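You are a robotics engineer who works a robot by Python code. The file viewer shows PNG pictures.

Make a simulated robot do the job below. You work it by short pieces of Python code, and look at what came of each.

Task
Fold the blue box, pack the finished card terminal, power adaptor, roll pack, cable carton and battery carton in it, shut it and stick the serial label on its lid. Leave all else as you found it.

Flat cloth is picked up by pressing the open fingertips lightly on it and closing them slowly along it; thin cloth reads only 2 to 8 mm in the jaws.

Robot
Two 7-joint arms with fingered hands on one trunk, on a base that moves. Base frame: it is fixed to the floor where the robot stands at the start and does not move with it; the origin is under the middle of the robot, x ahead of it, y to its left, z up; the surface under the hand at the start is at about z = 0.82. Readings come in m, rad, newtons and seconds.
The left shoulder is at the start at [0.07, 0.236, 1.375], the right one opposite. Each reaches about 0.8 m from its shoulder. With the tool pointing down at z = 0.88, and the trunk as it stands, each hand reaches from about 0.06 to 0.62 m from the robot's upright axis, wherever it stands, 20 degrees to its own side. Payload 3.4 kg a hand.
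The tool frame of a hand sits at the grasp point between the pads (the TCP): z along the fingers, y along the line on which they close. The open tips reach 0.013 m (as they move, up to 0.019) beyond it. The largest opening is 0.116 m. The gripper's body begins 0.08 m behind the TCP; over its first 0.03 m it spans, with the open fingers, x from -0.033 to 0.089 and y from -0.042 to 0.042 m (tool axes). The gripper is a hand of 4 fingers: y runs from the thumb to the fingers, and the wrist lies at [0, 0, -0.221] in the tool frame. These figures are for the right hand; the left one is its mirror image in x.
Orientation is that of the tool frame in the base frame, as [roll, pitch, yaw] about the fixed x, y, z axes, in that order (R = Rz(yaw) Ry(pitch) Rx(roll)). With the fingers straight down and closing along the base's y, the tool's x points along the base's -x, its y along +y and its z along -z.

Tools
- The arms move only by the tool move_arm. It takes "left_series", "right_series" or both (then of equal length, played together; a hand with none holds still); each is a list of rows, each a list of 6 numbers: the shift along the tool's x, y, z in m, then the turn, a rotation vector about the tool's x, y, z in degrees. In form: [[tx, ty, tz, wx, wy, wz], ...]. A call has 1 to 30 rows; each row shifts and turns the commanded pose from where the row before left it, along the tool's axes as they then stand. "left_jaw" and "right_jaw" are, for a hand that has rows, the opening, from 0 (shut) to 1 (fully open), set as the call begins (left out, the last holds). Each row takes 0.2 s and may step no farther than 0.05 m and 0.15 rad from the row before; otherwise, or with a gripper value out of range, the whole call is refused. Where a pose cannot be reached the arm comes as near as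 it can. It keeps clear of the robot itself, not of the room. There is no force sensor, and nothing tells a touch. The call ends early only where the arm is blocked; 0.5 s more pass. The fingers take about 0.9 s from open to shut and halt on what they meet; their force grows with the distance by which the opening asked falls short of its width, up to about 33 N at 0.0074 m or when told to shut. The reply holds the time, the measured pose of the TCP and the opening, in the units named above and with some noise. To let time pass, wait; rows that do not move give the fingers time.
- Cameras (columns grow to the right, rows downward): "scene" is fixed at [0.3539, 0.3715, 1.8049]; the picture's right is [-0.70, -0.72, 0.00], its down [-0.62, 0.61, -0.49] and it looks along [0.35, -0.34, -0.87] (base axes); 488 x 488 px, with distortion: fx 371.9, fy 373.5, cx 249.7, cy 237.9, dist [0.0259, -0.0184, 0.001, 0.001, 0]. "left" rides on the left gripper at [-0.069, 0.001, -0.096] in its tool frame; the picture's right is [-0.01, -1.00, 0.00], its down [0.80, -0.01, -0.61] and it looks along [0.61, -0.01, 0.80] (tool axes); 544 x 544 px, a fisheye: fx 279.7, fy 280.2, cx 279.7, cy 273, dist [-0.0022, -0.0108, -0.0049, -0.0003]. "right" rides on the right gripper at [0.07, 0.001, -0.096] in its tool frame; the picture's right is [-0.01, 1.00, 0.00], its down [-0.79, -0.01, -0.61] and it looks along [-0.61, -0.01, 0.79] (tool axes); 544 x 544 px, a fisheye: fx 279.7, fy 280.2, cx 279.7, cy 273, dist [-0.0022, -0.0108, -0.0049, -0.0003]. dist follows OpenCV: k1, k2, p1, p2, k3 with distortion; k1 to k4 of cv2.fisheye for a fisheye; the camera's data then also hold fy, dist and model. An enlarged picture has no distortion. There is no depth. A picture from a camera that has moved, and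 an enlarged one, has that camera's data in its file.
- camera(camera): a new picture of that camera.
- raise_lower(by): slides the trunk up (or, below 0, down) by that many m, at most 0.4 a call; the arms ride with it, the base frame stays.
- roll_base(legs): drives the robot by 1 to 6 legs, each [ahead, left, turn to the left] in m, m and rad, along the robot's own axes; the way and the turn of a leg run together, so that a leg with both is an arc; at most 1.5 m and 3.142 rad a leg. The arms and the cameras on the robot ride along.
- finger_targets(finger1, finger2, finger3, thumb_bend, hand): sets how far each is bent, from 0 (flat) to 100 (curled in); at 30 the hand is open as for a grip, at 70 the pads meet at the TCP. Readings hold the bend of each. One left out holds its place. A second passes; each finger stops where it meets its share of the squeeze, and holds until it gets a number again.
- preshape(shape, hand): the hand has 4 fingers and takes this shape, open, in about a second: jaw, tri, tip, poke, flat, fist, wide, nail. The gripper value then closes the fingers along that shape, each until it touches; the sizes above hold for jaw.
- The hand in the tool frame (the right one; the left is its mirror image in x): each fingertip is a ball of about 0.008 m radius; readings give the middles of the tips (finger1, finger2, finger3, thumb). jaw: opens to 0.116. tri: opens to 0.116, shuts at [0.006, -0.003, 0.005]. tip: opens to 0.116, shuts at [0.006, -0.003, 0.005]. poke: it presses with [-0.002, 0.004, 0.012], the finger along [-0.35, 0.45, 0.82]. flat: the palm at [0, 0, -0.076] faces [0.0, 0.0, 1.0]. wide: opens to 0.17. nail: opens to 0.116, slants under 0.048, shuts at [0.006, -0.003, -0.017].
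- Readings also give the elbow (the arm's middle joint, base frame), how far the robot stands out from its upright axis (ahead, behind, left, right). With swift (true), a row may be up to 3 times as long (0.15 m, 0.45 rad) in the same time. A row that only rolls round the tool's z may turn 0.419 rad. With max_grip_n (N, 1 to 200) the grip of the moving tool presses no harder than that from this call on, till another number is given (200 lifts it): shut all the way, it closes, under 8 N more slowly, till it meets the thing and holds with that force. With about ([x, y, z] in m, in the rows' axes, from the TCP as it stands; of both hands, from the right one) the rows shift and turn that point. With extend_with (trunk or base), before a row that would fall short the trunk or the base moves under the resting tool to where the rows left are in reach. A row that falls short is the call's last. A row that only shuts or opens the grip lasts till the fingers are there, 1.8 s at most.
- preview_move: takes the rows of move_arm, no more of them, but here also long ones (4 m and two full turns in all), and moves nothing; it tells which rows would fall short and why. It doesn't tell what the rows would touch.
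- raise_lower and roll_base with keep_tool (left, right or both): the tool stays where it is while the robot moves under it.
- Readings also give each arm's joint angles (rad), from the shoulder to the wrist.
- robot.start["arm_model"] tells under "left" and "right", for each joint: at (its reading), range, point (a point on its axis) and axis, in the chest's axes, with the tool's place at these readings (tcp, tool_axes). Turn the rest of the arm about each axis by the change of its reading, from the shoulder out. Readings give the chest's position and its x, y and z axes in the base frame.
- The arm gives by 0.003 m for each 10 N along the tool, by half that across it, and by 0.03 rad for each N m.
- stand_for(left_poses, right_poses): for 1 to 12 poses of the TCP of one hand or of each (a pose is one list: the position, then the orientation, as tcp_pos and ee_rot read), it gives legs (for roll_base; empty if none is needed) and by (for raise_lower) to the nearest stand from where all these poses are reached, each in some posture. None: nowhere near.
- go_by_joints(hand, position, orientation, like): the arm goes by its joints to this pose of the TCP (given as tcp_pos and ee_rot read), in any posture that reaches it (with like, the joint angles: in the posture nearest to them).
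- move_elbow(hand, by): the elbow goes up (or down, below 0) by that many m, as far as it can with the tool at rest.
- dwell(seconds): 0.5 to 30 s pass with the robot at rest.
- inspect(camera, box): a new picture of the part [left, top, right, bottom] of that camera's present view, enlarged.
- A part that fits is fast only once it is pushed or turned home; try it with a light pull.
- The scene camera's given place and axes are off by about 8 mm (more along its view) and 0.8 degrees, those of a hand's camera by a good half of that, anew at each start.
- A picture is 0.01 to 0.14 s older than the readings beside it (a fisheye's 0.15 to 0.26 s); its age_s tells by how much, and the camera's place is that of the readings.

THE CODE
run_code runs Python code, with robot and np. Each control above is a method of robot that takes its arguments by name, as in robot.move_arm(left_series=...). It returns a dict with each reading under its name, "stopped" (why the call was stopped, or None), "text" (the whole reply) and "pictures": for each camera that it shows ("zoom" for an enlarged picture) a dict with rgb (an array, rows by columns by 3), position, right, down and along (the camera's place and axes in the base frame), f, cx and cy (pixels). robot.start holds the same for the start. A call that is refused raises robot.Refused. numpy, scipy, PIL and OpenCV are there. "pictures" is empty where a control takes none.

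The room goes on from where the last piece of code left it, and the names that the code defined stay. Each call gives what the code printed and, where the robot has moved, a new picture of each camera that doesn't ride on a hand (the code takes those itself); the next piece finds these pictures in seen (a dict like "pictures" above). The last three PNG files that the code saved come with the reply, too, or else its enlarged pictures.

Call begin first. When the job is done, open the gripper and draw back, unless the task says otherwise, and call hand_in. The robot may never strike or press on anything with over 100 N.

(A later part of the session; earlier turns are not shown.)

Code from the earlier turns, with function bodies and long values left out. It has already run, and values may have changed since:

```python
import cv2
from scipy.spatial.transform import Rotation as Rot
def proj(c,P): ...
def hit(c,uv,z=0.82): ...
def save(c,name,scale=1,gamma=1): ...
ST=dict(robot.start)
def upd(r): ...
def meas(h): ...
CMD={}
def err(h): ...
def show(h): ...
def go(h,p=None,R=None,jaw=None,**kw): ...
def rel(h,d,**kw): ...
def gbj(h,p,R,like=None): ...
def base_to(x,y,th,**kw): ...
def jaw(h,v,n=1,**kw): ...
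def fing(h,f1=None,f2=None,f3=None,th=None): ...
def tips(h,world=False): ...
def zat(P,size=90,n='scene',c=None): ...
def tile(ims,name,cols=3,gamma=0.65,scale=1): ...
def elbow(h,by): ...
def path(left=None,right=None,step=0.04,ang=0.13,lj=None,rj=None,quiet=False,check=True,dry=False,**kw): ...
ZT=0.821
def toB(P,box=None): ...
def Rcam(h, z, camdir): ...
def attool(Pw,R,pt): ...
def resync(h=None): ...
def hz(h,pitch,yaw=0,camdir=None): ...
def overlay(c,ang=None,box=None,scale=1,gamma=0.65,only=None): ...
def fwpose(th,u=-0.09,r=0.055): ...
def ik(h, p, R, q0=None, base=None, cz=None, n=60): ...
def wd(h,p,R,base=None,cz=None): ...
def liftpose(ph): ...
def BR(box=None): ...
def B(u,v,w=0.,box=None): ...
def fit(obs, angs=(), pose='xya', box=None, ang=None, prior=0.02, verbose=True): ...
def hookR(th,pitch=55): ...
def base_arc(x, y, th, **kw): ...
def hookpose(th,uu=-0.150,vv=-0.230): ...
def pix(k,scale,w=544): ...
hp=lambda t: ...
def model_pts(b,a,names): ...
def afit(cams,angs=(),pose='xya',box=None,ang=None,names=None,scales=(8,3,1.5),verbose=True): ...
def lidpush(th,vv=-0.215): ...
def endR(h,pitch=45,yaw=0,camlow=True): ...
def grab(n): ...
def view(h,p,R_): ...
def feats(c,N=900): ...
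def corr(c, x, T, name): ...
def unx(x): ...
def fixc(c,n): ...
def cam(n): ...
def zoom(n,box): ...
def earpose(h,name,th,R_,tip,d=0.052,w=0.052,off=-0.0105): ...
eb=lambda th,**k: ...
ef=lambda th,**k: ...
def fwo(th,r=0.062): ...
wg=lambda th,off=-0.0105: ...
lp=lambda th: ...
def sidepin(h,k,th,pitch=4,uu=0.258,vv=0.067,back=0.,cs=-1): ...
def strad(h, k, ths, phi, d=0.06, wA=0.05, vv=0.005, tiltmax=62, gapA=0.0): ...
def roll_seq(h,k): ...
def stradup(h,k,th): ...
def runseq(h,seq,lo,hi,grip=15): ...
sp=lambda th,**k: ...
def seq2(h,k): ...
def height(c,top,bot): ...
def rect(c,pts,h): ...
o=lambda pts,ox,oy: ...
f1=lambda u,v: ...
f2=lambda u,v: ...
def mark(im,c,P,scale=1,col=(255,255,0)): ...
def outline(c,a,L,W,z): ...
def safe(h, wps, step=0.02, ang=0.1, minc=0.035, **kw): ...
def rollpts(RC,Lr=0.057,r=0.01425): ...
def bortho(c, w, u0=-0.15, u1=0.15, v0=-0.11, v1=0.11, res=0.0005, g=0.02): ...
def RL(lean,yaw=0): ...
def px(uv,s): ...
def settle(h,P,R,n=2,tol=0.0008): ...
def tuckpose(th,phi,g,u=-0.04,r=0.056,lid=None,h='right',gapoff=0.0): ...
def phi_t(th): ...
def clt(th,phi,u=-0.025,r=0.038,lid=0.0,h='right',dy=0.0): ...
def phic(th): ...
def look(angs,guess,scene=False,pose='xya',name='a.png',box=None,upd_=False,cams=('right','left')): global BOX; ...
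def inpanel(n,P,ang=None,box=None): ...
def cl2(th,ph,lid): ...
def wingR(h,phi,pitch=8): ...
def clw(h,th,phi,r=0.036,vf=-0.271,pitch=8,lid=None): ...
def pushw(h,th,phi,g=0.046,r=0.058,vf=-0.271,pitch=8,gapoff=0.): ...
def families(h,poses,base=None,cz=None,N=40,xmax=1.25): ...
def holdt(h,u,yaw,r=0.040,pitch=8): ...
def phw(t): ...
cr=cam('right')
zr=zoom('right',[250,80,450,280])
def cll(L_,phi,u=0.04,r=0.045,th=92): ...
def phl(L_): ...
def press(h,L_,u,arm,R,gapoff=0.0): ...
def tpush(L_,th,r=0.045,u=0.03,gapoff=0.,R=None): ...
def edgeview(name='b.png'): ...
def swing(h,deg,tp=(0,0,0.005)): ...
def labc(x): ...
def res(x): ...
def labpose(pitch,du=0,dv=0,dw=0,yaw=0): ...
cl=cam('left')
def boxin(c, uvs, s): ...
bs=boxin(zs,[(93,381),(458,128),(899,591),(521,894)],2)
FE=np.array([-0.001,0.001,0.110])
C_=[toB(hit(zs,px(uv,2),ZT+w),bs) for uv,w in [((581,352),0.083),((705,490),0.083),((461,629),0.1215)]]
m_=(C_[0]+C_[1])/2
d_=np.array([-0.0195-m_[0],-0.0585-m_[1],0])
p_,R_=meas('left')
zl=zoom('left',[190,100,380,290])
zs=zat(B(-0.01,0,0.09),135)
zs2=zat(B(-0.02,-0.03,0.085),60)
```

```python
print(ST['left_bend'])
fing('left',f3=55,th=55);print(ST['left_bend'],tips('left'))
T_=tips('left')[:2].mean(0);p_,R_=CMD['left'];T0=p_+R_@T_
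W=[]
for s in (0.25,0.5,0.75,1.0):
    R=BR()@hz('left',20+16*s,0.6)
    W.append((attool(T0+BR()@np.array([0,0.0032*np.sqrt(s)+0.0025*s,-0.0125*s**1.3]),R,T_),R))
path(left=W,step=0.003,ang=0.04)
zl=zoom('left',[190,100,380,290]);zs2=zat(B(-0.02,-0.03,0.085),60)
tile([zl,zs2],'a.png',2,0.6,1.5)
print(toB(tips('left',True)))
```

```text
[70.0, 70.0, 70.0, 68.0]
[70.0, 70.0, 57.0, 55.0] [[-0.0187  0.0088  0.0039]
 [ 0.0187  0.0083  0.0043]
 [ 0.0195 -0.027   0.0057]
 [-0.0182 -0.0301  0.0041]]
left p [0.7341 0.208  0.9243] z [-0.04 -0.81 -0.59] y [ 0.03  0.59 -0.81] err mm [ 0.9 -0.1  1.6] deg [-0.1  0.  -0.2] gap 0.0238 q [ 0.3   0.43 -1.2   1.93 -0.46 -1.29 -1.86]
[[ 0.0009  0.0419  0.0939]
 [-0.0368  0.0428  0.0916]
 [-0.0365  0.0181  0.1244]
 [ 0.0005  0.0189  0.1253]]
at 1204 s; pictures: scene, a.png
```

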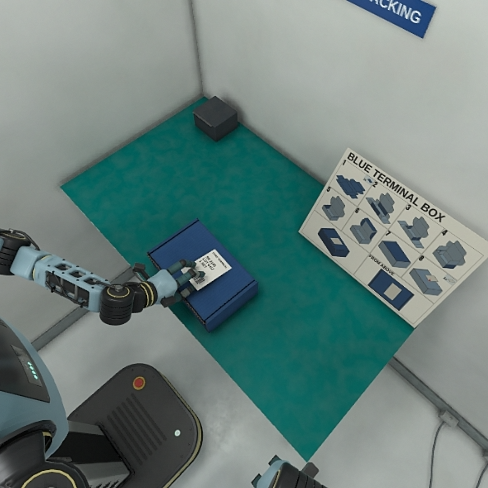

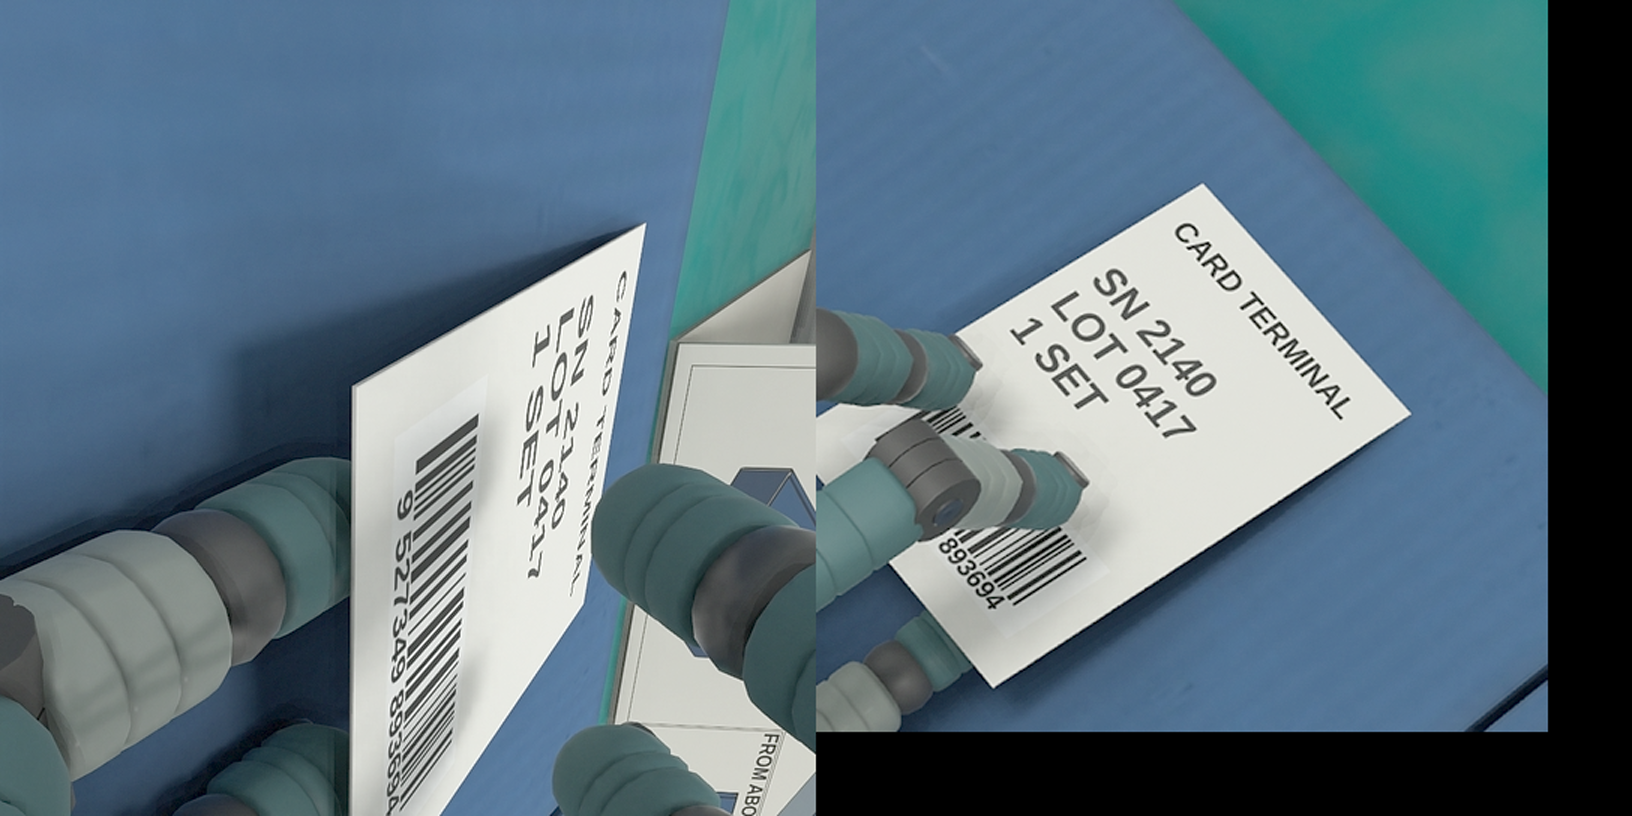

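```python
rel('left',BR()@np.array([0,0.003,-0.0005]),step=0.003)
zl=zoom('left',[190,100,380,290]);zs2=zat(B(-0.02,-0.03,0.085),60)
tile([zl,zs2],'a.png',2,0.6,1.5)
print(toB(tips('left',True)))
```

```text
left p [0.736  0.2114 0.923 ] z [-0.04 -0.81 -0.59] y [ 0.03  0.59 -0.81] err mm [2.6 0.3 0.8] deg [-0.1  0.  -0.2] gap 0.0238 q [ 0.29  0.43 -1.2   1.93 -0.47 -1.29 -1.85]
[[ 0.0026  0.0454  0.0926]
 [-0.0352  0.0463  0.0903]
 [-0.0348  0.0216  0.1231]
 [ 0.0022  0.0224  0.124 ]]
at 1205 s; pictures: scene, a.png
```

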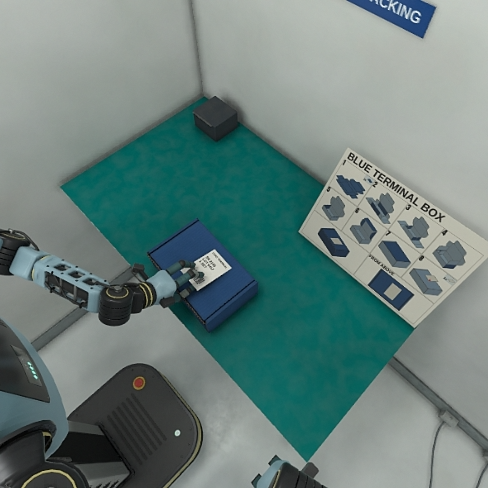

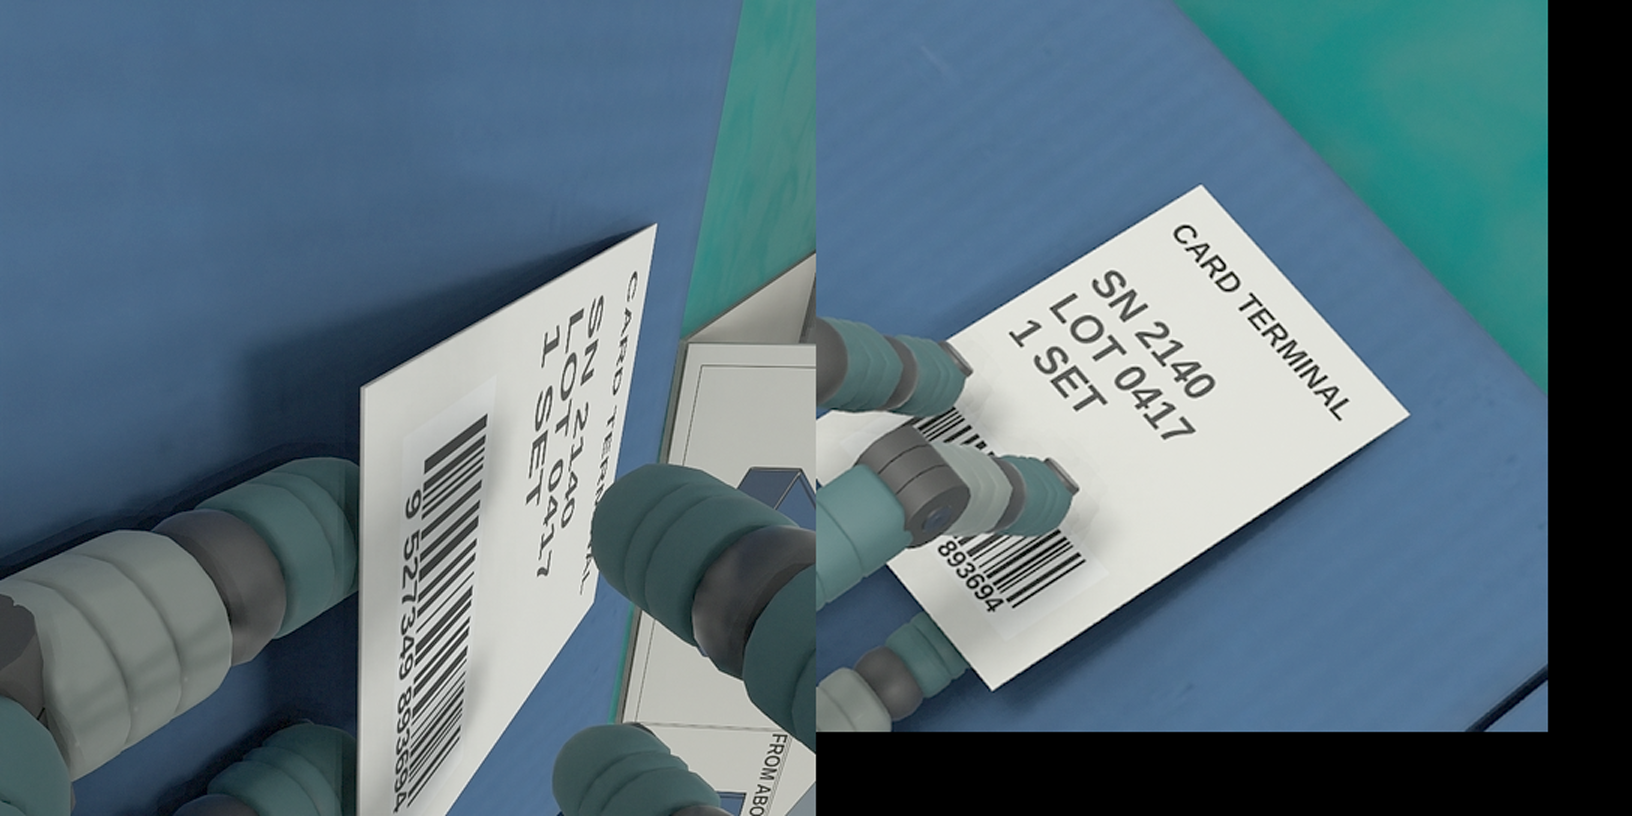

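```python
rel('left',BR()@np.array([0,0.007,0]),step=0.004)
zs2a=zat(B(-0.02,-0.03,0.085),60)
def labcorner(z):
    g=z['rgb'].astype(int);m=(g.min(2)>150)&(np.abs(g[...,0]-g[...,2])<30)
    ys,xs=np.nonzero(m[60:330,200:]);i=np.argmax(xs);return xs[i]+200,ys[i]+60
c0,c1=labcorner(zs2),labcorner(zs2a);print(c0,c1)
if np.hypot(c0[0]-c1[0],c0[1]-c1[1])<8:
    rel('left',BR()@np.array([0,0.022,0]),step=0.004)
zl=zoom('left',[190,100,380,290]);zs2b=zat(B(-0.02,-0.03,0.085),60)
tile([zs2a,zs2b,zl],'a.png',3,0.6,1.2)
zs=zat(B(-0.01,0,0.09),135);save(zs['rgb'],'b.png',2,0.7)
```

```text
left p [0.7347 0.2194 0.9226] z [-0.04 -0.81 -0.59] y [ 0.03  0.59 -0.81] err mm [0.9 1.3 0.4] deg [-0.1  0.  -0.2] gap 0.0238 q [ 0.28  0.44 -1.21  1.95 -0.48 -1.31 -1.85]
(np.int64(394), np.int64(275)) (np.int64(400), np.int64(269))
at 1206 s; pictures: scene, a.png, b.png
```

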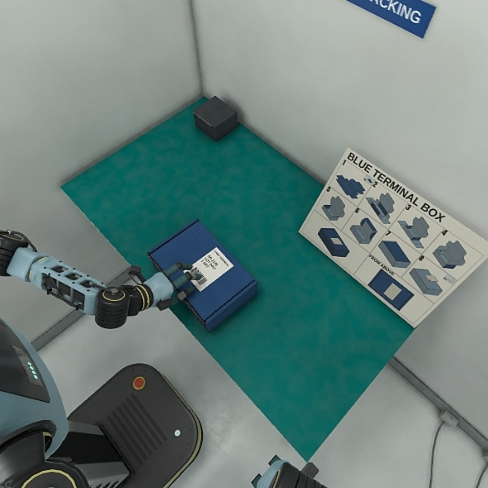

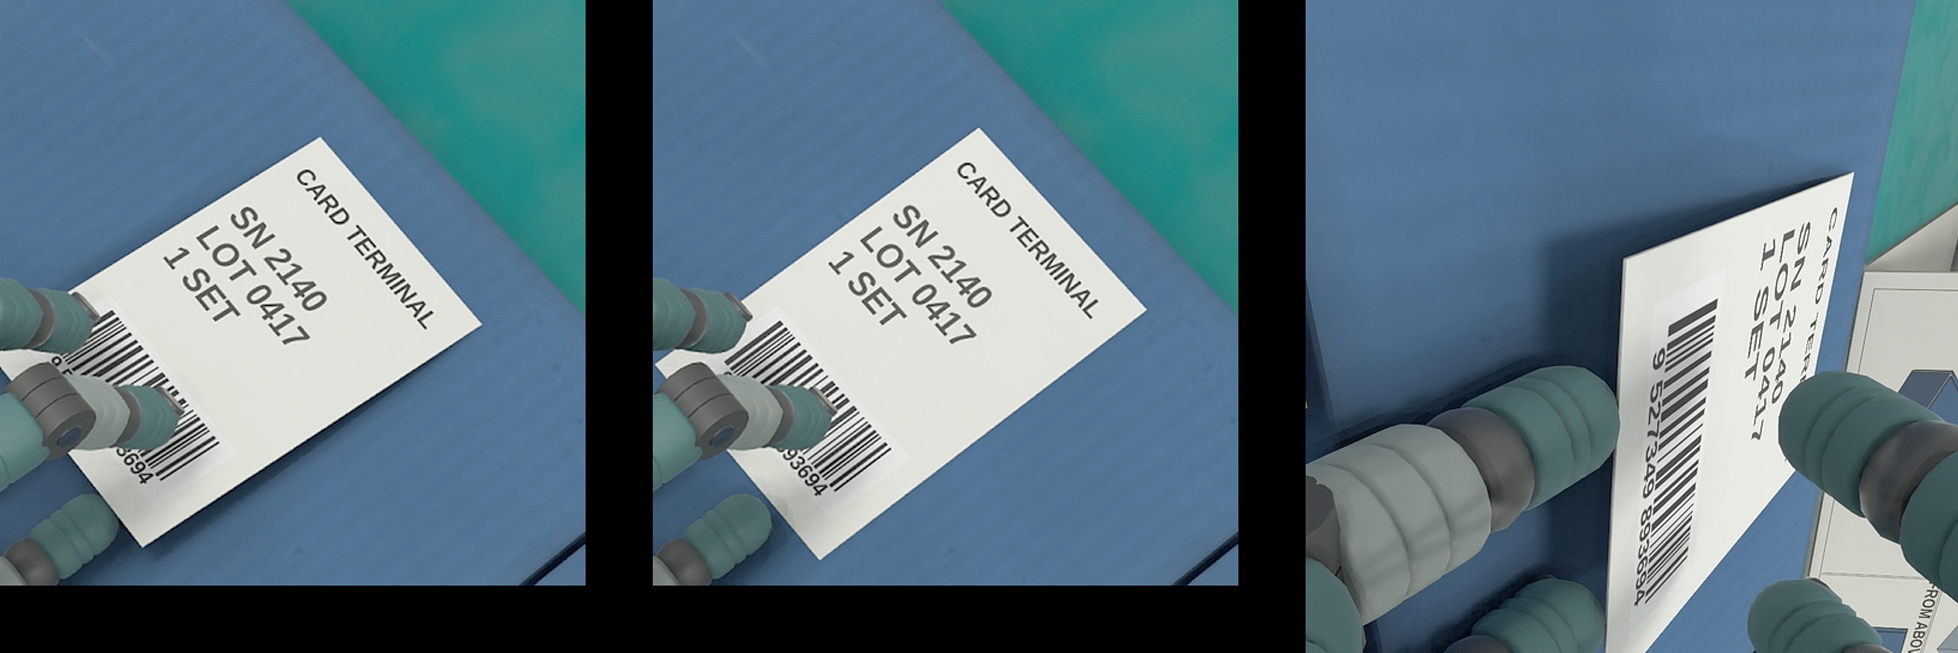

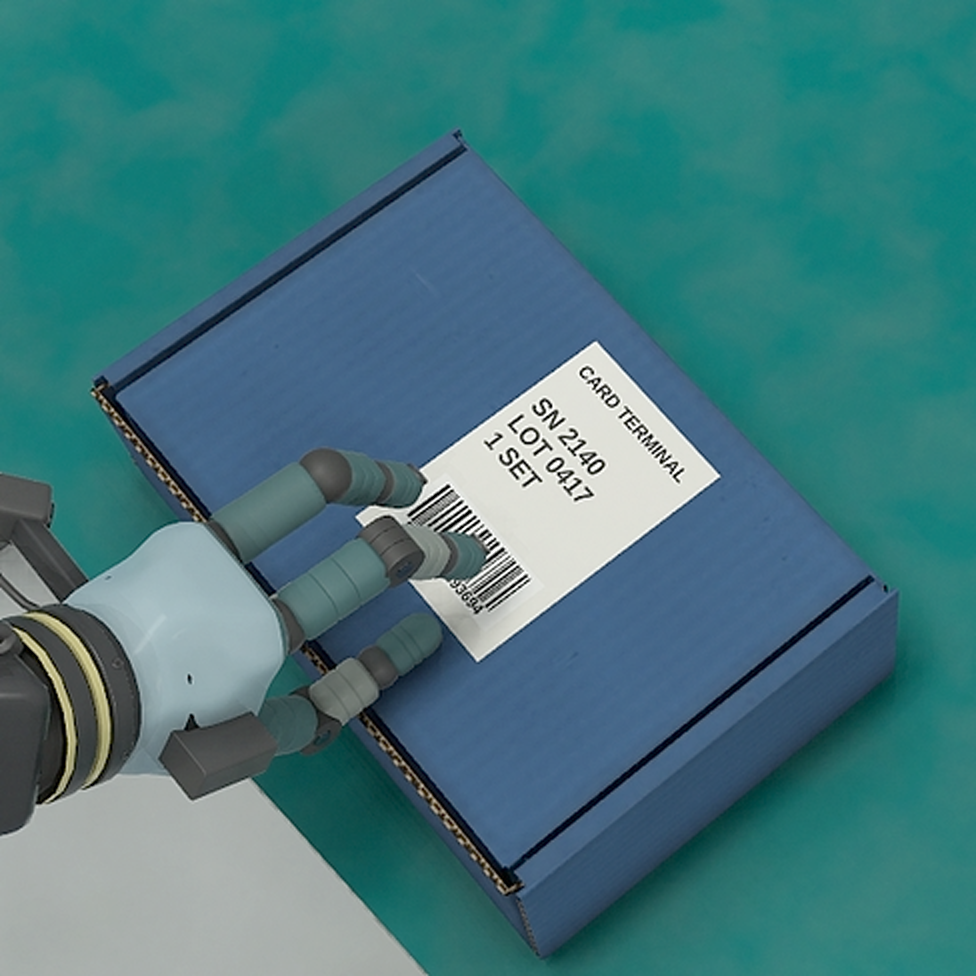

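```python
rel('left',BR()@np.array([0,0.008,0.01]),step=0.005,quiet=True)
path(left=[(B(0.02,0.07,0.15),CMD['left'][1]),(B(0.16,0.05,0.16),CMD['left'][1])],step=0.03)
zs=zat(B(-0.01,0,0.09),135);save(zs['rgb'],'b.png',2,0.7)
def labfit(z,bs,w=0.0812):
    g=z['rgb'].astype(int);m=((g.min(2)>130)&(np.abs(g[...,0]-g[...,2])<35)).astype(np.uint8)
    cs,_=cv2.findContours(m,cv2.RETR_EXTERNAL,cv2.CHAIN_APPROX_NONE);c0=tuple(float(v) for v in proj(z,B(-0.02,0,w,bs)))
    c=[c for c in cs if cv2.pointPolygonTest(c,c0,False)>0][0][:,0,:].astype(float)
    Q=np.array([toB(hit(z,u,ZT+w),bs)[:2] for u in c])*1e3
    (cx,cy),(a,b),an=cv2.minAreaRect(Q.astype(np.float32));an=(an+45)%90-45
    print('label centre u,v mm %.1f %.1f size %.1f %.1f turn %.1f'%(cx,cy,min(a,b),max(a,b),an));return cx,cy,an
labfit(zs,bs)
```

```text
left p [0.9136 0.2057 0.9819] z [-0.04 -0.81 -0.59] y [ 0.03  0.59 -0.81] err mm [ 1.4 -1.8  0.9] deg [-0.1  0.  -0.2] gap 0.0238 q [ 0.21  1.13 -0.95  2.33 -0.16 -1.05 -1.78]
label centre u,v mm -16.7 -11.0 size 75.7 113.3 turn -0.6
at 1210 s; pictures: scene, b.png
```

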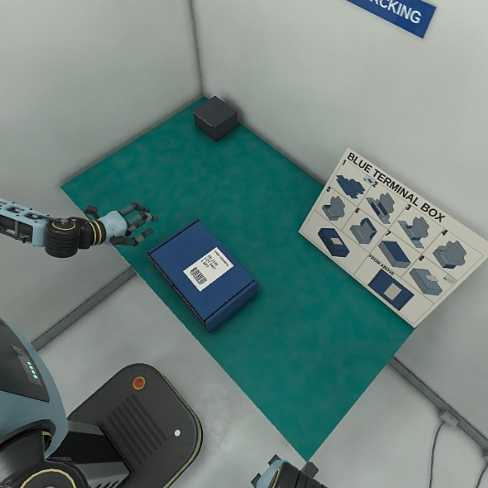

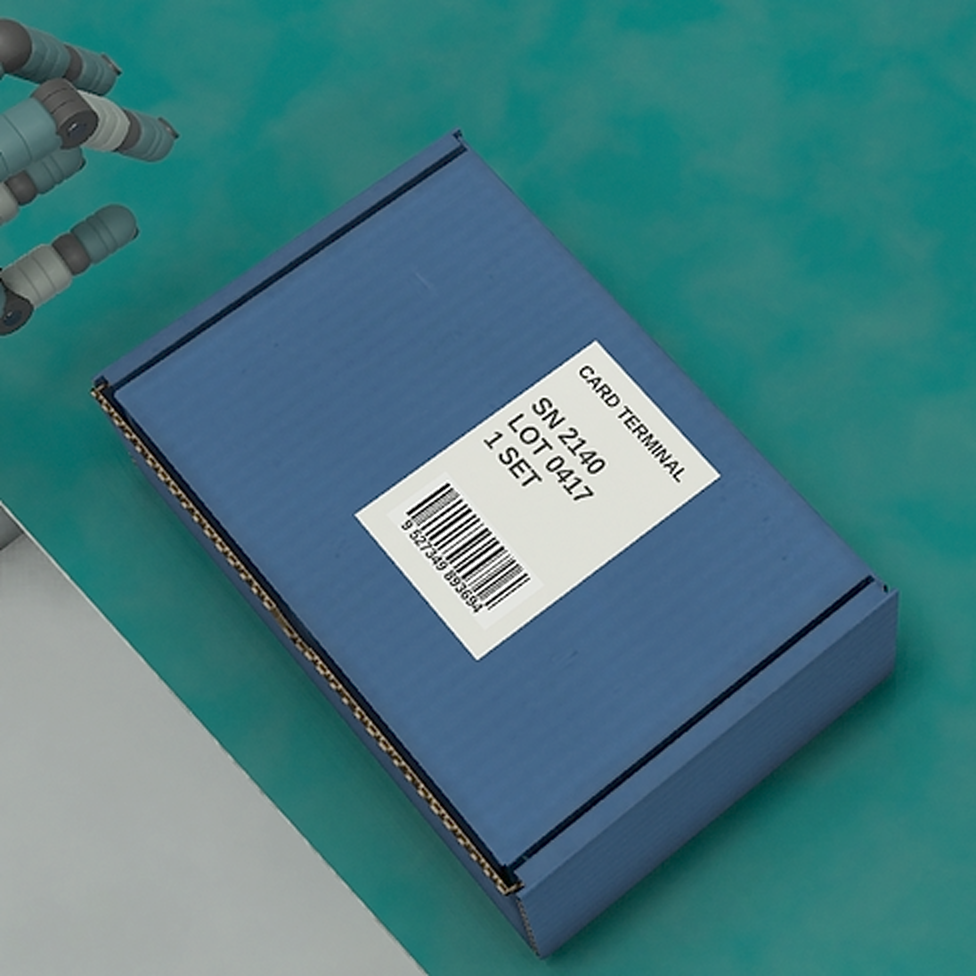

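```python
base_to(0.70,0.60,-np.pi/2);resync()
RN=BR()@hz('left',88,0)
path(left=[(B(0.10,-0.05,0.15),BR()@hz('left',60,0)),(B(-0.017,-0.075,0.135),RN)],step=0.03)
fing('left',f1=8,f2=8,f3=68,th=68);print(ST['left_bend'],tips('left'))
Ro=Rcam('right',BR()@np.array([0.80,-0.60,-0.10]),BR()@np.array([-0.6,-0.8,0]))
po=attool(B(-0.27,-0.075,0.105),Ro,[0.07,0,-0.096]);print(toB(po),wd('right',po,Ro))
path(right=[(np.array([0.38,0.22,1.03]),hz('right',60,20,camdir=[-1,0.6,0])),(po+[-0.04,0.02,0.05],BR()@hz('right',20,45)),(po,Ro)],dry=True)
```

```text
base [0.7016, 0.6027, -1.568] stopped None out [0.489, 0.263, 0.543, 0.555]
left p [0.7271 0.0937 0.9578] z [-0.   -0.03 -1.  ] y [ 0.06  1.   -0.03] err mm [-0.9  0.3  1.8] deg [ 0.1 -0.1  0.1] gap 0.0239 q [ 0.89  0.14 -1.    1.31  0.77 -1.72 -2.31]
[34.0, 31.0, 68.0, 68.0] [[-0.0197  0.0594  0.005 ]
 [ 0.0193  0.0634  0.0027]
 [ 0.019  -0.0109  0.0061]
 [-0.0187 -0.0104  0.0054]]
[-0.1516 -0.0763  0.0954] 0.473
in reach
at 1217 s; pictures: scene
```

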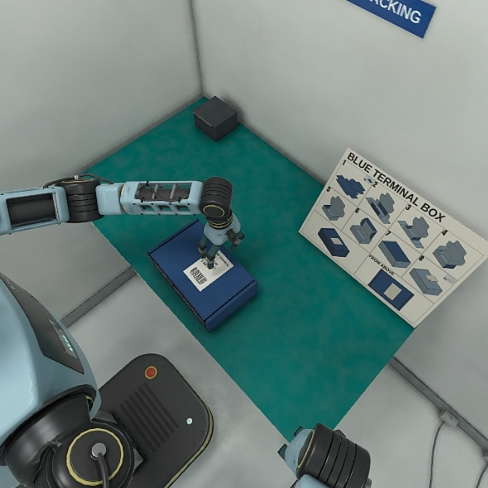

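```python
Ro=Rcam('right',BR()@np.array([0.96,-0.26,-0.10]),BR()@np.array([-0.26,-0.96,0]))
po=attool(B(-0.30,-0.075,0.11),Ro,[0.07,0,-0.096]);print(toB(po),wd('right',po,Ro))
path(right=[(np.array([0.38,0.20,1.03]),hz('right',55,25,camdir=[-1,0.4,0])),(po+[-0.04,0.01,0.05],BR()@hz('right',20,55)),(po,Ro)],step=0.035)
fing('left',f1=8,f2=8);print(ST['left_bend'],tips('left'))
go('left',B(-0.017,-0.072,0.105),RN,step=0.01)
cr=cam('right');zr=zat(B(-0.017,-0.075,0.095),91,'right',cr);cl=cam('left')
tile([cr,zr,cl],'a.png',3,0.7,1.2)
```

```text
[-0.1895 -0.0324  0.1004] 0.497
Traceback (most recent call last):
  File "code200", line 3, in <module>
    path(right=[(np.array([0.38,0.20,1.03]),hz('right',55,25,camdir=[-1,0.4,0])),(po+[-0.04,0.01,0.05],BR()@hz('right',20,55)),(po,Ro)],step=0.035)
    ~~~~^^^^^^^^^^^^^^^^^^^^^^^^^^^^^^^^^^^^^^^^^^^^^^^^^^^^^^^^^^^^^^^^^^^^^^^^^^^^^^^^^^^^^^^^^^^^^^^^^^^^^^^^^^^^^^^^^^^^^^^^^^^^^^^^^^^^^^^^^^^
  File "code19", line 22, in path
    raise RuntimeError('PREVIEW(%d rows) %s'%(len(idx),msg))
RuntimeError: PREVIEW(26 rows) ["right hand would fall short: row 19 (row 19: the arm can't take that pose from this posture; short by 0.005 m and 0.035 rad; another posture of the arm reaches the last pose; with extend_with the robot looks for a place from which the rows are in reach)"]
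at 1217 s; pictures: scene
```

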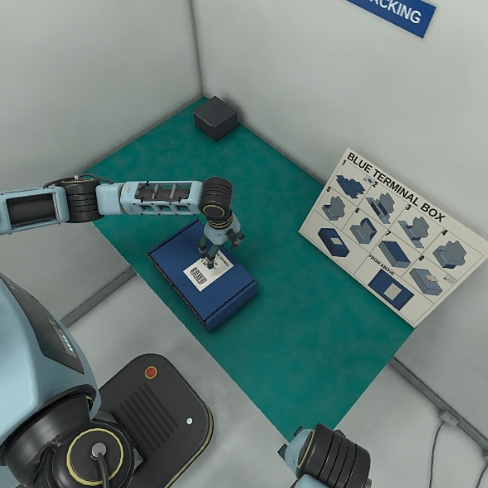

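```python
Ro=BR()@hz('right',10,74)
po=attool(B(-0.31,-0.075,0.115),Ro,[0.07,0,-0.096]);print(toB(po),wd('right',po,Ro))
ok=False
for W in ([(np.array([0.40,0.22,1.03]),hz('right',75,0,camdir=[-1,0.5,0])),(np.array([0.48,0.18,1.0]),hz('right',55,70)),(po+[-0.02,0,0.03],BR()@hz('right',25,78)),(po,Ro)],
          [(np.array([0.40,0.20,1.03]),hz('right',50,0)),(np.array([0.46,0.15,0.98]),hz('right',5,10)),(po+[-0.03,0,0.02],BR()@hz('right',0,45)),(po,Ro)]):
    if path(right=W,dry=True,step=0.035): ok=True;break
assert ok
path(right=W,step=0.035)
fing('left',f1=8,f2=8);print(ST['left_bend'],tips('left'))
go('left',B(-0.017,-0.072,0.105),RN,step=0.01)
cr=cam('right');zr=zat(B(-0.017,-0.075,0.095),91,'right',cr);cl=cam('left')
tile([cr,zr,cl],'a.png',3,0.7,1.2)
```

```text
[-0.1998 -0.0338  0.0983] 0.488
30 ['right hand would fall short: row 26, 27, 28, 29, 30 (row 26: joint 1, 2 at its end (1 is at the shoulder); short by 0.005 m and 0.035 rad; another posture of the arm reaches the last pose; with extend_with the robot looks for a place from which the rows are in reach)']
30 ['right hand would fall short: row 6, 7, 8, 9, 10, 11, 12, 13, 14, 15, 16, 17, 18, 19, 20, 21, 22, 23, 24, 25, 26, 27 (row 6: joint 4 at its end (1 is at the shoulder); short by 0.004 m and 0.035 rad; another posture of the arm reaches the last pose; with extend_with the robot looks for a place from which the rows are in reach)']
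Traceback (most recent call last):
  File "code201", line 7, in <module>
    assert ok
           ^^
AssertionError
at 1217 s; pictures: scene
```

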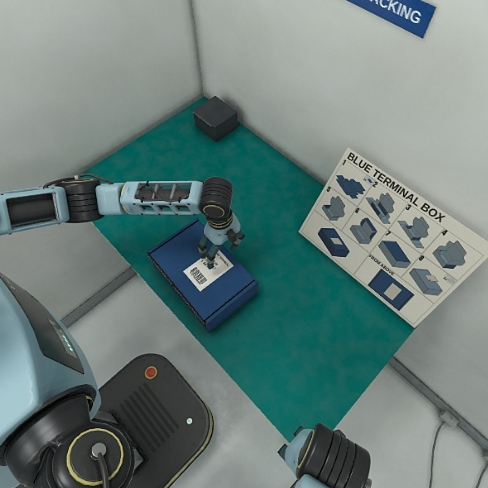

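```python
path(right=[(np.array([0.40,0.22,1.03]),hz('right',75,0,camdir=[-1,0.5,0])),(np.array([0.48,0.18,1.0]),hz('right',55,70))],step=0.035)
print(ST['right_elbow'])
elbow('right',-0.18)
W=[(po+[-0.02,0,0.03],BR()@hz('right',25,78)),(po,Ro)]
if path(right=W,dry=True): path(right=W,step=0.03)
else: path(right=W[:1],step=0.03)
fing('left',f1=8,f2=8);print(ST['left_bend'],tips('left'))
go('left',B(-0.017,-0.072,0.105),RN,step=0.01)
cr=cam('right');zr=zat(B(-0.017,-0.075,0.095),91,'right',cr);cl=cam('left')
tile([cr,zr,cl],'a.png',3,0.7,1.2)
```

```text
right p [0.4796 0.1816 1.0028] z [ 0.54 -0.19 -0.82] y [-0.77  0.28 -0.57] err mm [-0.4  1.6  2.8] deg [0.2 0.1 0. ] gap 0.0 q [-0.74  2.52 -0.06  2.07  0.62  0.36 -2.3 ]
[0.3047, 0.362, 1.4543]
right elbow [0.2045, 0.4479, 1.3237] None [0.56, 0.263, 0.325, 0.57] [-1.1   1.82  0.64  2.07 -1.22  0.62 -0.82]
8 ['right hand would fall short: row 4, 5, 6, 7, 8 (row 4: joint 1, 2 at its end (1 is at the shoulder); short by 0.006 m and 0.035 rad; another posture of the arm reaches the last pose; with extend_with the robot looks for a place from which the rows are in reach)']
Traceback (most recent call last):
  File "code202", line 6, in <module>
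    else: path(right=W[:1],step=0.03)
          ~~~~^^^^^^^^^^^^^^^^^^^^^^^
  File "code19", line 22, in path
    raise RuntimeError('PREVIEW(%d rows) %s'%(len(idx),msg))
RuntimeError: PREVIEW(5 rows) ['right hand would fall short: row 4, 5 (row 4: joint 1, 2 at its end (1 is at the shoulder); short by 0.006 m and 0.035 rad; another posture of the arm reaches the last pose; with extend_with the robot looks for a place from which the rows are in reach)']
at 1225 s; pictures: scene
```

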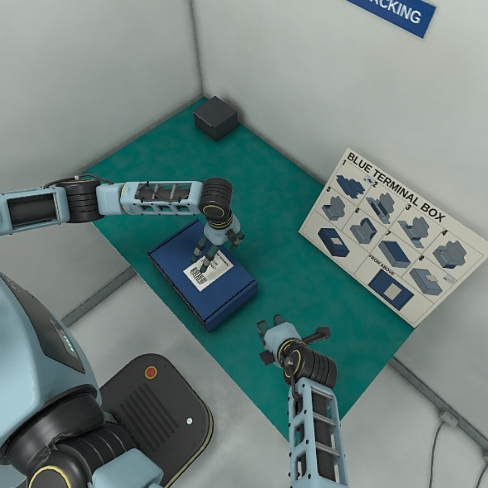

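```python
Pm=np.array([0.36,0.20,1.06]);Rm=hz('right',55,45)
F=families('right',[(Pm,Rm),(po+[-0.03,0,0.04],BR()@hz('right',25,74)),(po,Ro)],N=60,xmax=9)
for m,Q,E in F[:6]: print(round(m,2),np.round(Q[0],2),np.round(Q[-1],2),np.round(E[0],2),np.round(E[-1],2))
path(right=[(Pm,Rm)],dry=True)
```

```text
0.34 [-0.51  0.96  0.59  2.18  1.44 -1.34  2.58] [ 0.    0.46 -0.14  1.35  1.96 -1.17  1.36] [0.23 0.58 1.17] [0.35 0.51 1.06]
0.34 [-0.39  0.84  0.55  2.18 -1.78  1.46 -0.58] [-0.01  0.37 -0.03  1.35 -1.3   1.25 -1.75] [0.25 0.58 1.14] [0.37 0.51 1.05]
0.34 [-0.23  0.65  0.54  2.18 -1.91  1.66 -0.64] [-0.    0.23  0.13  1.35 -1.48  1.38 -1.73] [0.29 0.56 1.1 ] [0.4  0.51 1.04]
0.34 [ 1.67  1.84 -1.88  2.18 -1.39  0.87 -0.58] [ 0.89  0.96 -1.8   1.35  0.35  0.86 -2.57] [0.19 0.58 1.29] [0.26 0.4  1.19]
0.34 [ 1.83  1.86 -2.01  2.18 -1.43  0.92 -0.57] [ 0.94  0.95 -1.88  1.35  0.41  0.87 -2.61] [0.2  0.58 1.28] [0.26 0.39 1.19]
0.34 [ 1.37  1.83 -1.62  2.18 -1.33  0.8  -0.6 ] [ 0.76  0.97 -1.61  1.35  0.2   0.84 -2.49] [0.19 0.58 1.31] [0.26 0.41 1.18]
in reach
at 1225 s; pictures: scene
```

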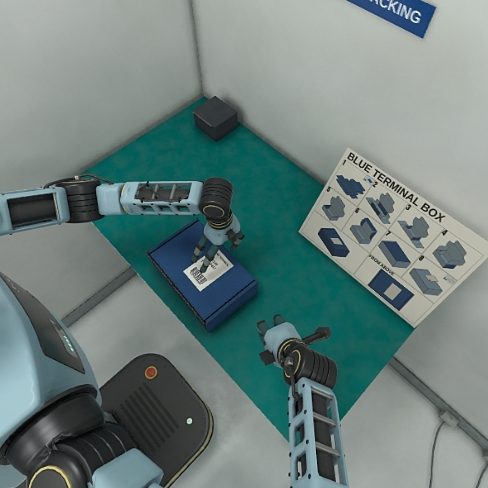

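```python
path(right=[(Pm,Rm)],step=0.035)
gbj('right',Pm,Rm,like=[-0.39,0.84,0.55,2.18,-1.78,1.46,-0.58])
path(right=[(po+[-0.03,0,0.04],BR()@hz('right',25,74)),(po,Ro)],step=0.03)
fing('left',f1=8,f2=8);print(ST['left_bend'],tips('left'))
go('left',B(-0.017,-0.072,0.105),RN,step=0.01)
cr=cam('right');zr=zat(B(-0.017,-0.075,0.095),91,'right',cr);cl=cam('left')
tile([cr,zr,cl],'a.png',3,0.7,1.2)
```

```text
Traceback (most recent call last):
  File "code204", line 1, in <module>
    path(right=[(Pm,Rm)],step=0.035)
    ~~~~^^^^^^^^^^^^^^^^^^^^^^^^^^^^
  File "code19", line 38, in path
    for h in W: show(h)
                ~~~~^^^
  File "code4", line 37, in show
    p,R=meas(h);e,w=err(h)
        ~~~~^^^
  File "code4", line 9, in meas
    def meas(h): return np.array(ST[h+'_tcp_pos'],float),Rm(ST[h+'_ee_rot'])
                                                         ~~^^^^^^^^^^^^^^^^^
TypeError: 'numpy.ndarray' object is not callable
at 1226 s; pictures: scene
```

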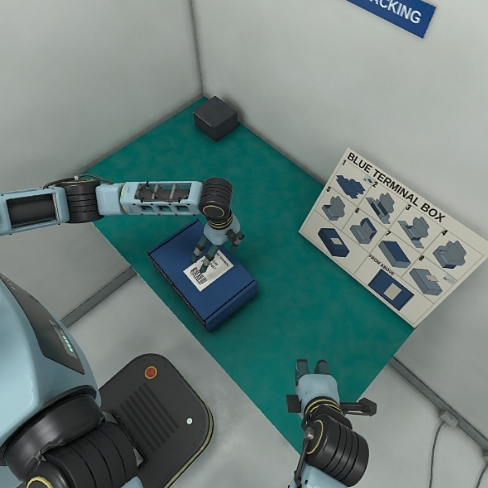

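```python
Rmid=Rm
def Rm(e): return Rot.from_euler('xyz',e).as_matrix()
show('right');show('left')
gbj('right',Pm,Rmid,like=[-0.39,0.84,0.55,2.18,-1.78,1.46,-0.58])
path(right=[(po+[-0.03,0,0.04],BR()@hz('right',25,74)),(po,Ro)],step=0.03)
fing('left',f1=8,f2=8);print(ST['left_bend'],tips('left'))
go('left',B(-0.017,-0.072,0.105),RN,step=0.01)
cr=cam('right');zr=zat(B(-0.017,-0.075,0.095),91,'right',cr);cl=cam('left')
tile([cr,zr,cl],'a.png',3,0.7,1.2)
```

```text
right p [0.3608 0.2    1.0627] z [ 0.41 -0.4  -0.82] y [-0.58  0.58 -0.57] err mm [0.8 0.  2.7] deg [ 0.3 -0.   0.1] gap 0.0 q [-0.83  1.14  0.78  2.2  -1.56  1.12 -0.54]
left p [0.7284 0.0939 0.957 ] z [-0.   -0.03 -1.  ] y [ 0.06  1.   -0.03] err mm [0.4 0.5 1. ] deg [ 0.1 -0.   0.1] gap 0.0819 q [ 0.89  0.14 -1.    1.31  0.77 -1.72 -2.31]
right p [0.3604 0.2014 1.0603] z [ 0.4  -0.41 -0.82] y [-0.58  0.58 -0.57] err mm [0.4 1.4 0.3] deg [-0.   0.2 -0. ] gap 0.0 q [-0.42  0.84  0.57  2.2  -1.77  1.45 -0.59]
right p [0.5475 0.1456 0.9193] z [ 0.93 -0.33 -0.17] y [-0.16  0.06 -0.98] err mm [-0.5  0.1 -0. ] deg [-0.   0.1 -0.1] gap 0.0 q [-0.03  0.34  0.    1.38 -1.34  1.28 -1.74]
[8.0, 8.0, 68.0, 68.0] [[-0.019   0.0859 -0.0059]
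 [ 0.0191  0.086  -0.0061]
 [ 0.019  -0.0109  0.0061]
 [-0.0187 -0.0104  0.0054]]
left p [0.728  0.0979 0.9255] z [-0.   -0.03 -1.  ] y [ 0.06  1.   -0.03] err mm [-0.2  1.5 -0.5] deg [0.1 0.  0.1] gap 0.0819 q [ 0.85  0.14 -1.03  1.27  0.74 -1.65 -2.32]
at 1232 s; pictures: scene, a.png
```

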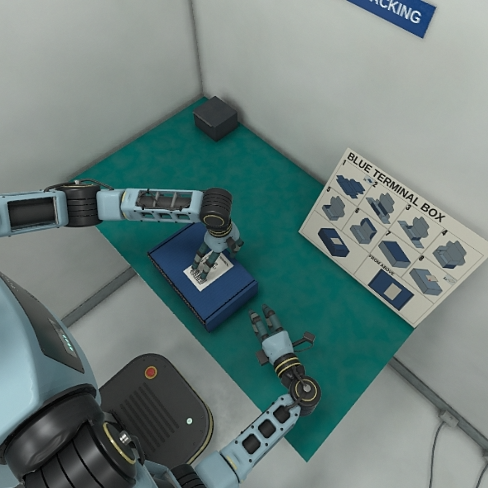

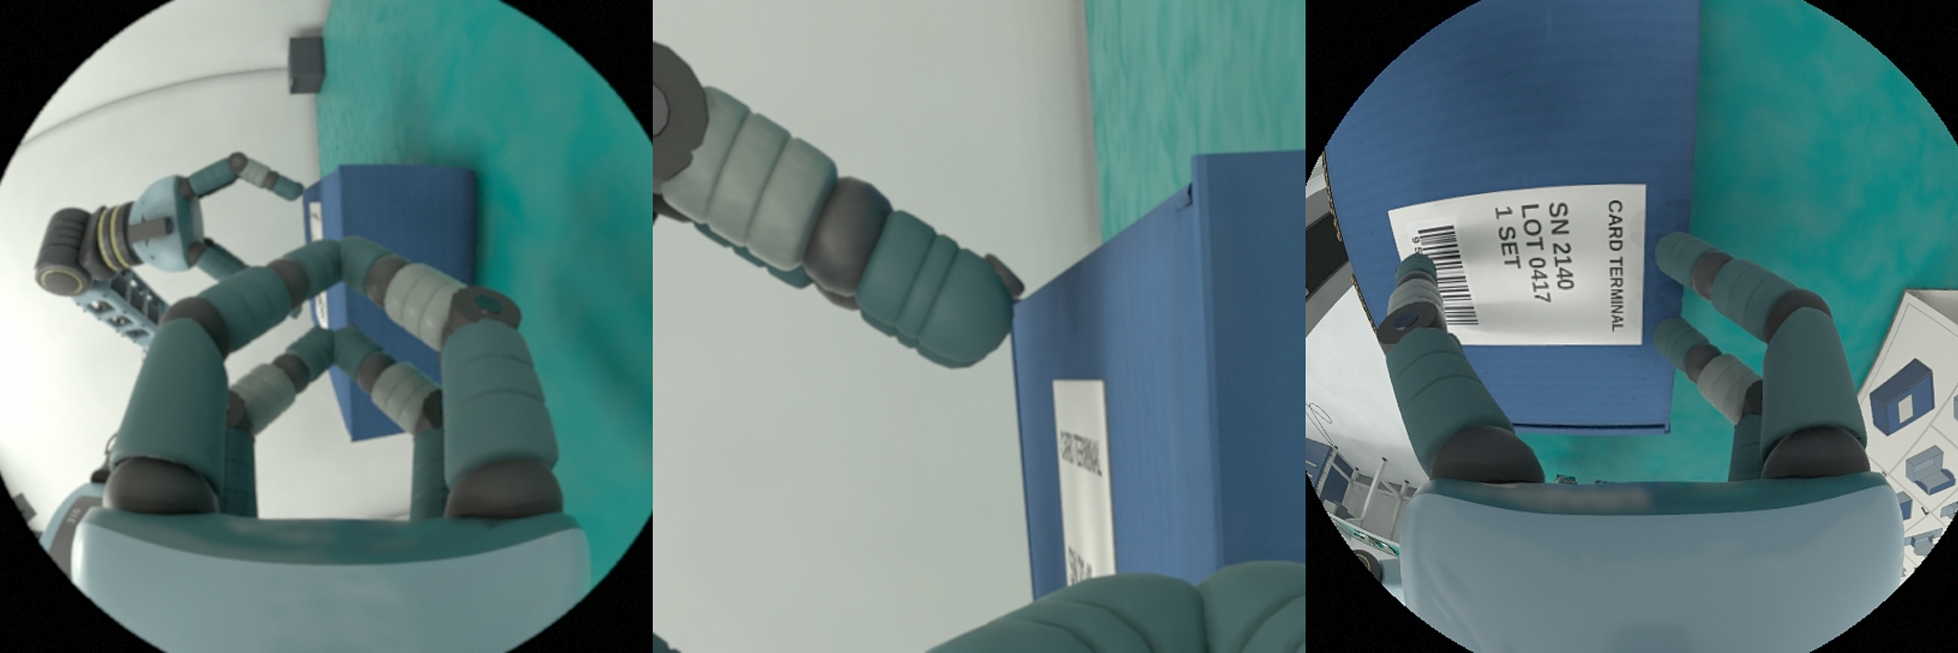

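```python
go('left',B(-0.017,-0.082,0.107),RN,step=0.01,quiet=True)
fing('left',f3=80,th=80);upd(robot.dwell(seconds=0.5));print(ST['left_bend'],tips('left'),toB(tips('left',True)))
def side(name='a.png'):
    cr=cam('right');zr=zat(B(-0.017,-0.072,0.088),91,'right',cr);cl=cam('left');zl=zat(B(-0.017,-0.07,0.081),130,'left',cl)
    tile([np.rot90(zr['rgb'],-1),zl],name,2,0.6,1.6);return zr,zl
zr,zl=side()
```

```text
[8.0, 8.0, 80.0, 80.0] [[-0.019   0.0859 -0.0059]
 [ 0.0191  0.086  -0.0061]
 [ 0.0187  0.0071 -0.0081]
 [-0.0174  0.0045 -0.0018]] [[ 0.0023  0.0043  0.1089]
 [-0.0358  0.0044  0.1091]
 [-0.0353 -0.0744  0.1137]
 [ 0.0008 -0.0772  0.1074]]
at 1235 s; pictures: scene, a.png
```

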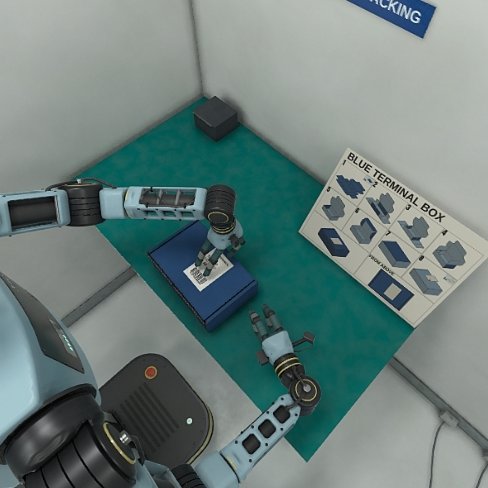

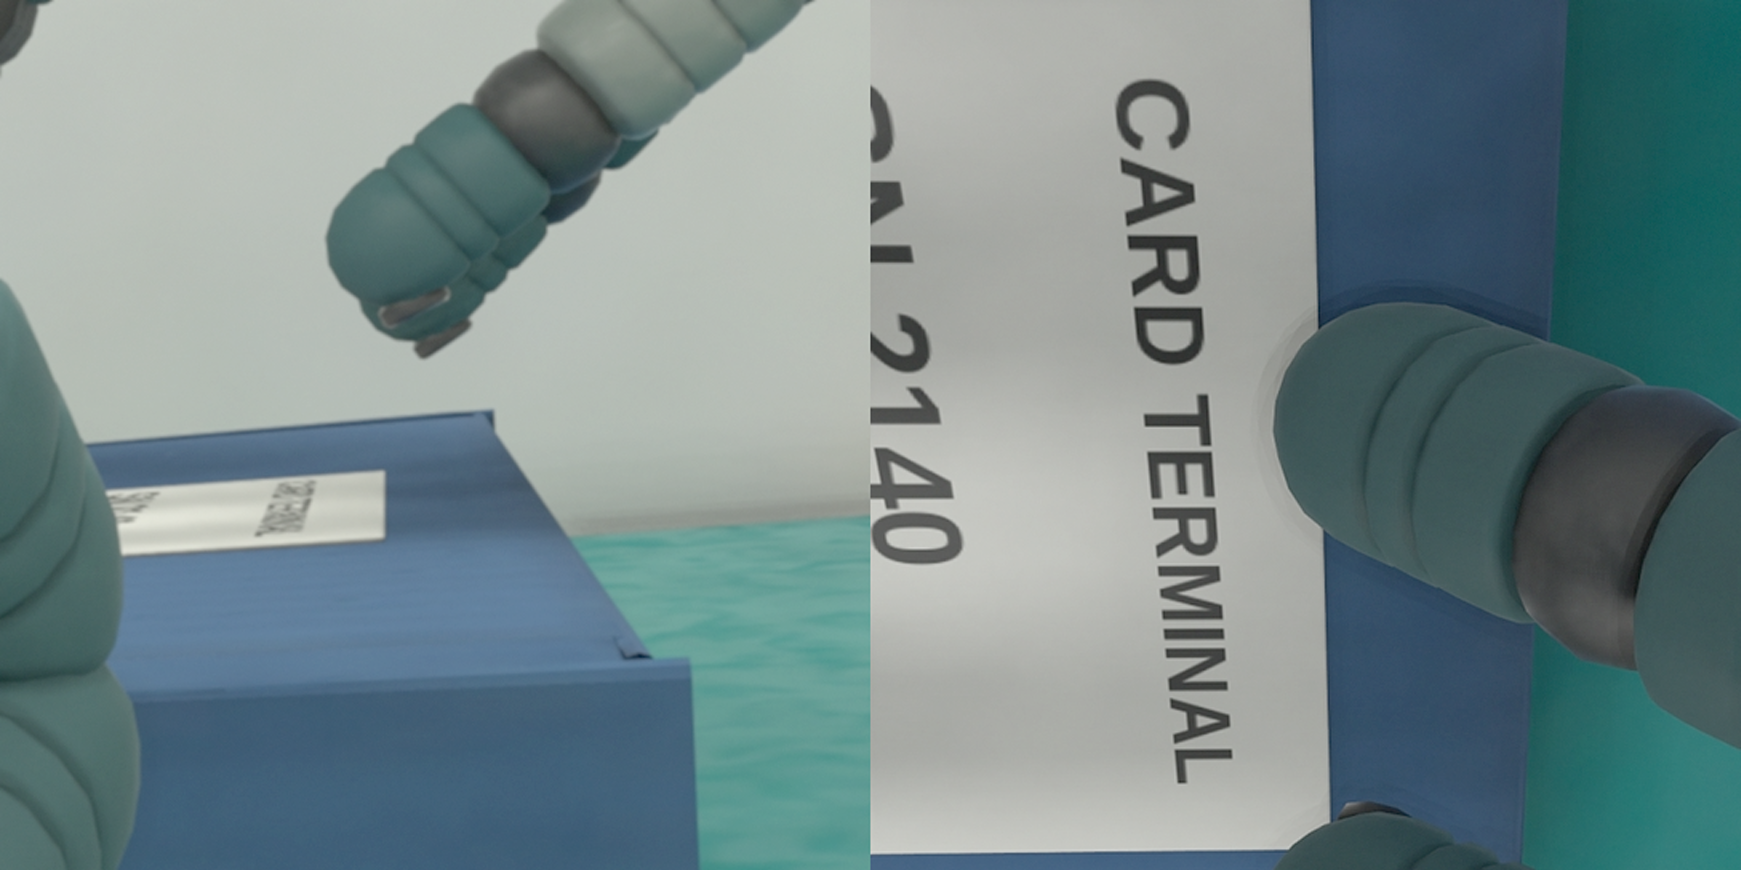

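```python
fing('left',f3=72,th=73);upd(robot.dwell(seconds=0.5));print(ST['left_bend'],tips('left'))
T_=tips('left')[2:].mean(0)
go('left',attool(B(-0.017,-0.0755,0.096),RN,T_),RN,step=0.005)
upd(robot.dwell(seconds=0.5));print(toB(tips('left',True)))
zr,zl=side()
```

```text
[8.0, 8.0, 72.0, 73.0] [[-0.019   0.0859 -0.0059]
 [ 0.0191  0.086  -0.0061]
 [ 0.0195 -0.0042  0.0027]
 [-0.0182 -0.004   0.0026]]
left p [0.7298 0.0971 0.9197] z [-0.   -0.03 -1.  ] y [ 0.06  1.   -0.03] err mm [0.9 0.1 0.2] deg [0.  0.1 0.2] gap 0.0752 q [ 0.84  0.14 -1.03  1.26  0.74 -1.63 -2.32]
[[ 0.0035  0.0149  0.1016]
 [-0.0346  0.015   0.1018]
 [-0.0348 -0.0755  0.096 ]
 [ 0.0029 -0.0752  0.0962]]
at 1238 s; pictures: scene, a.png
```

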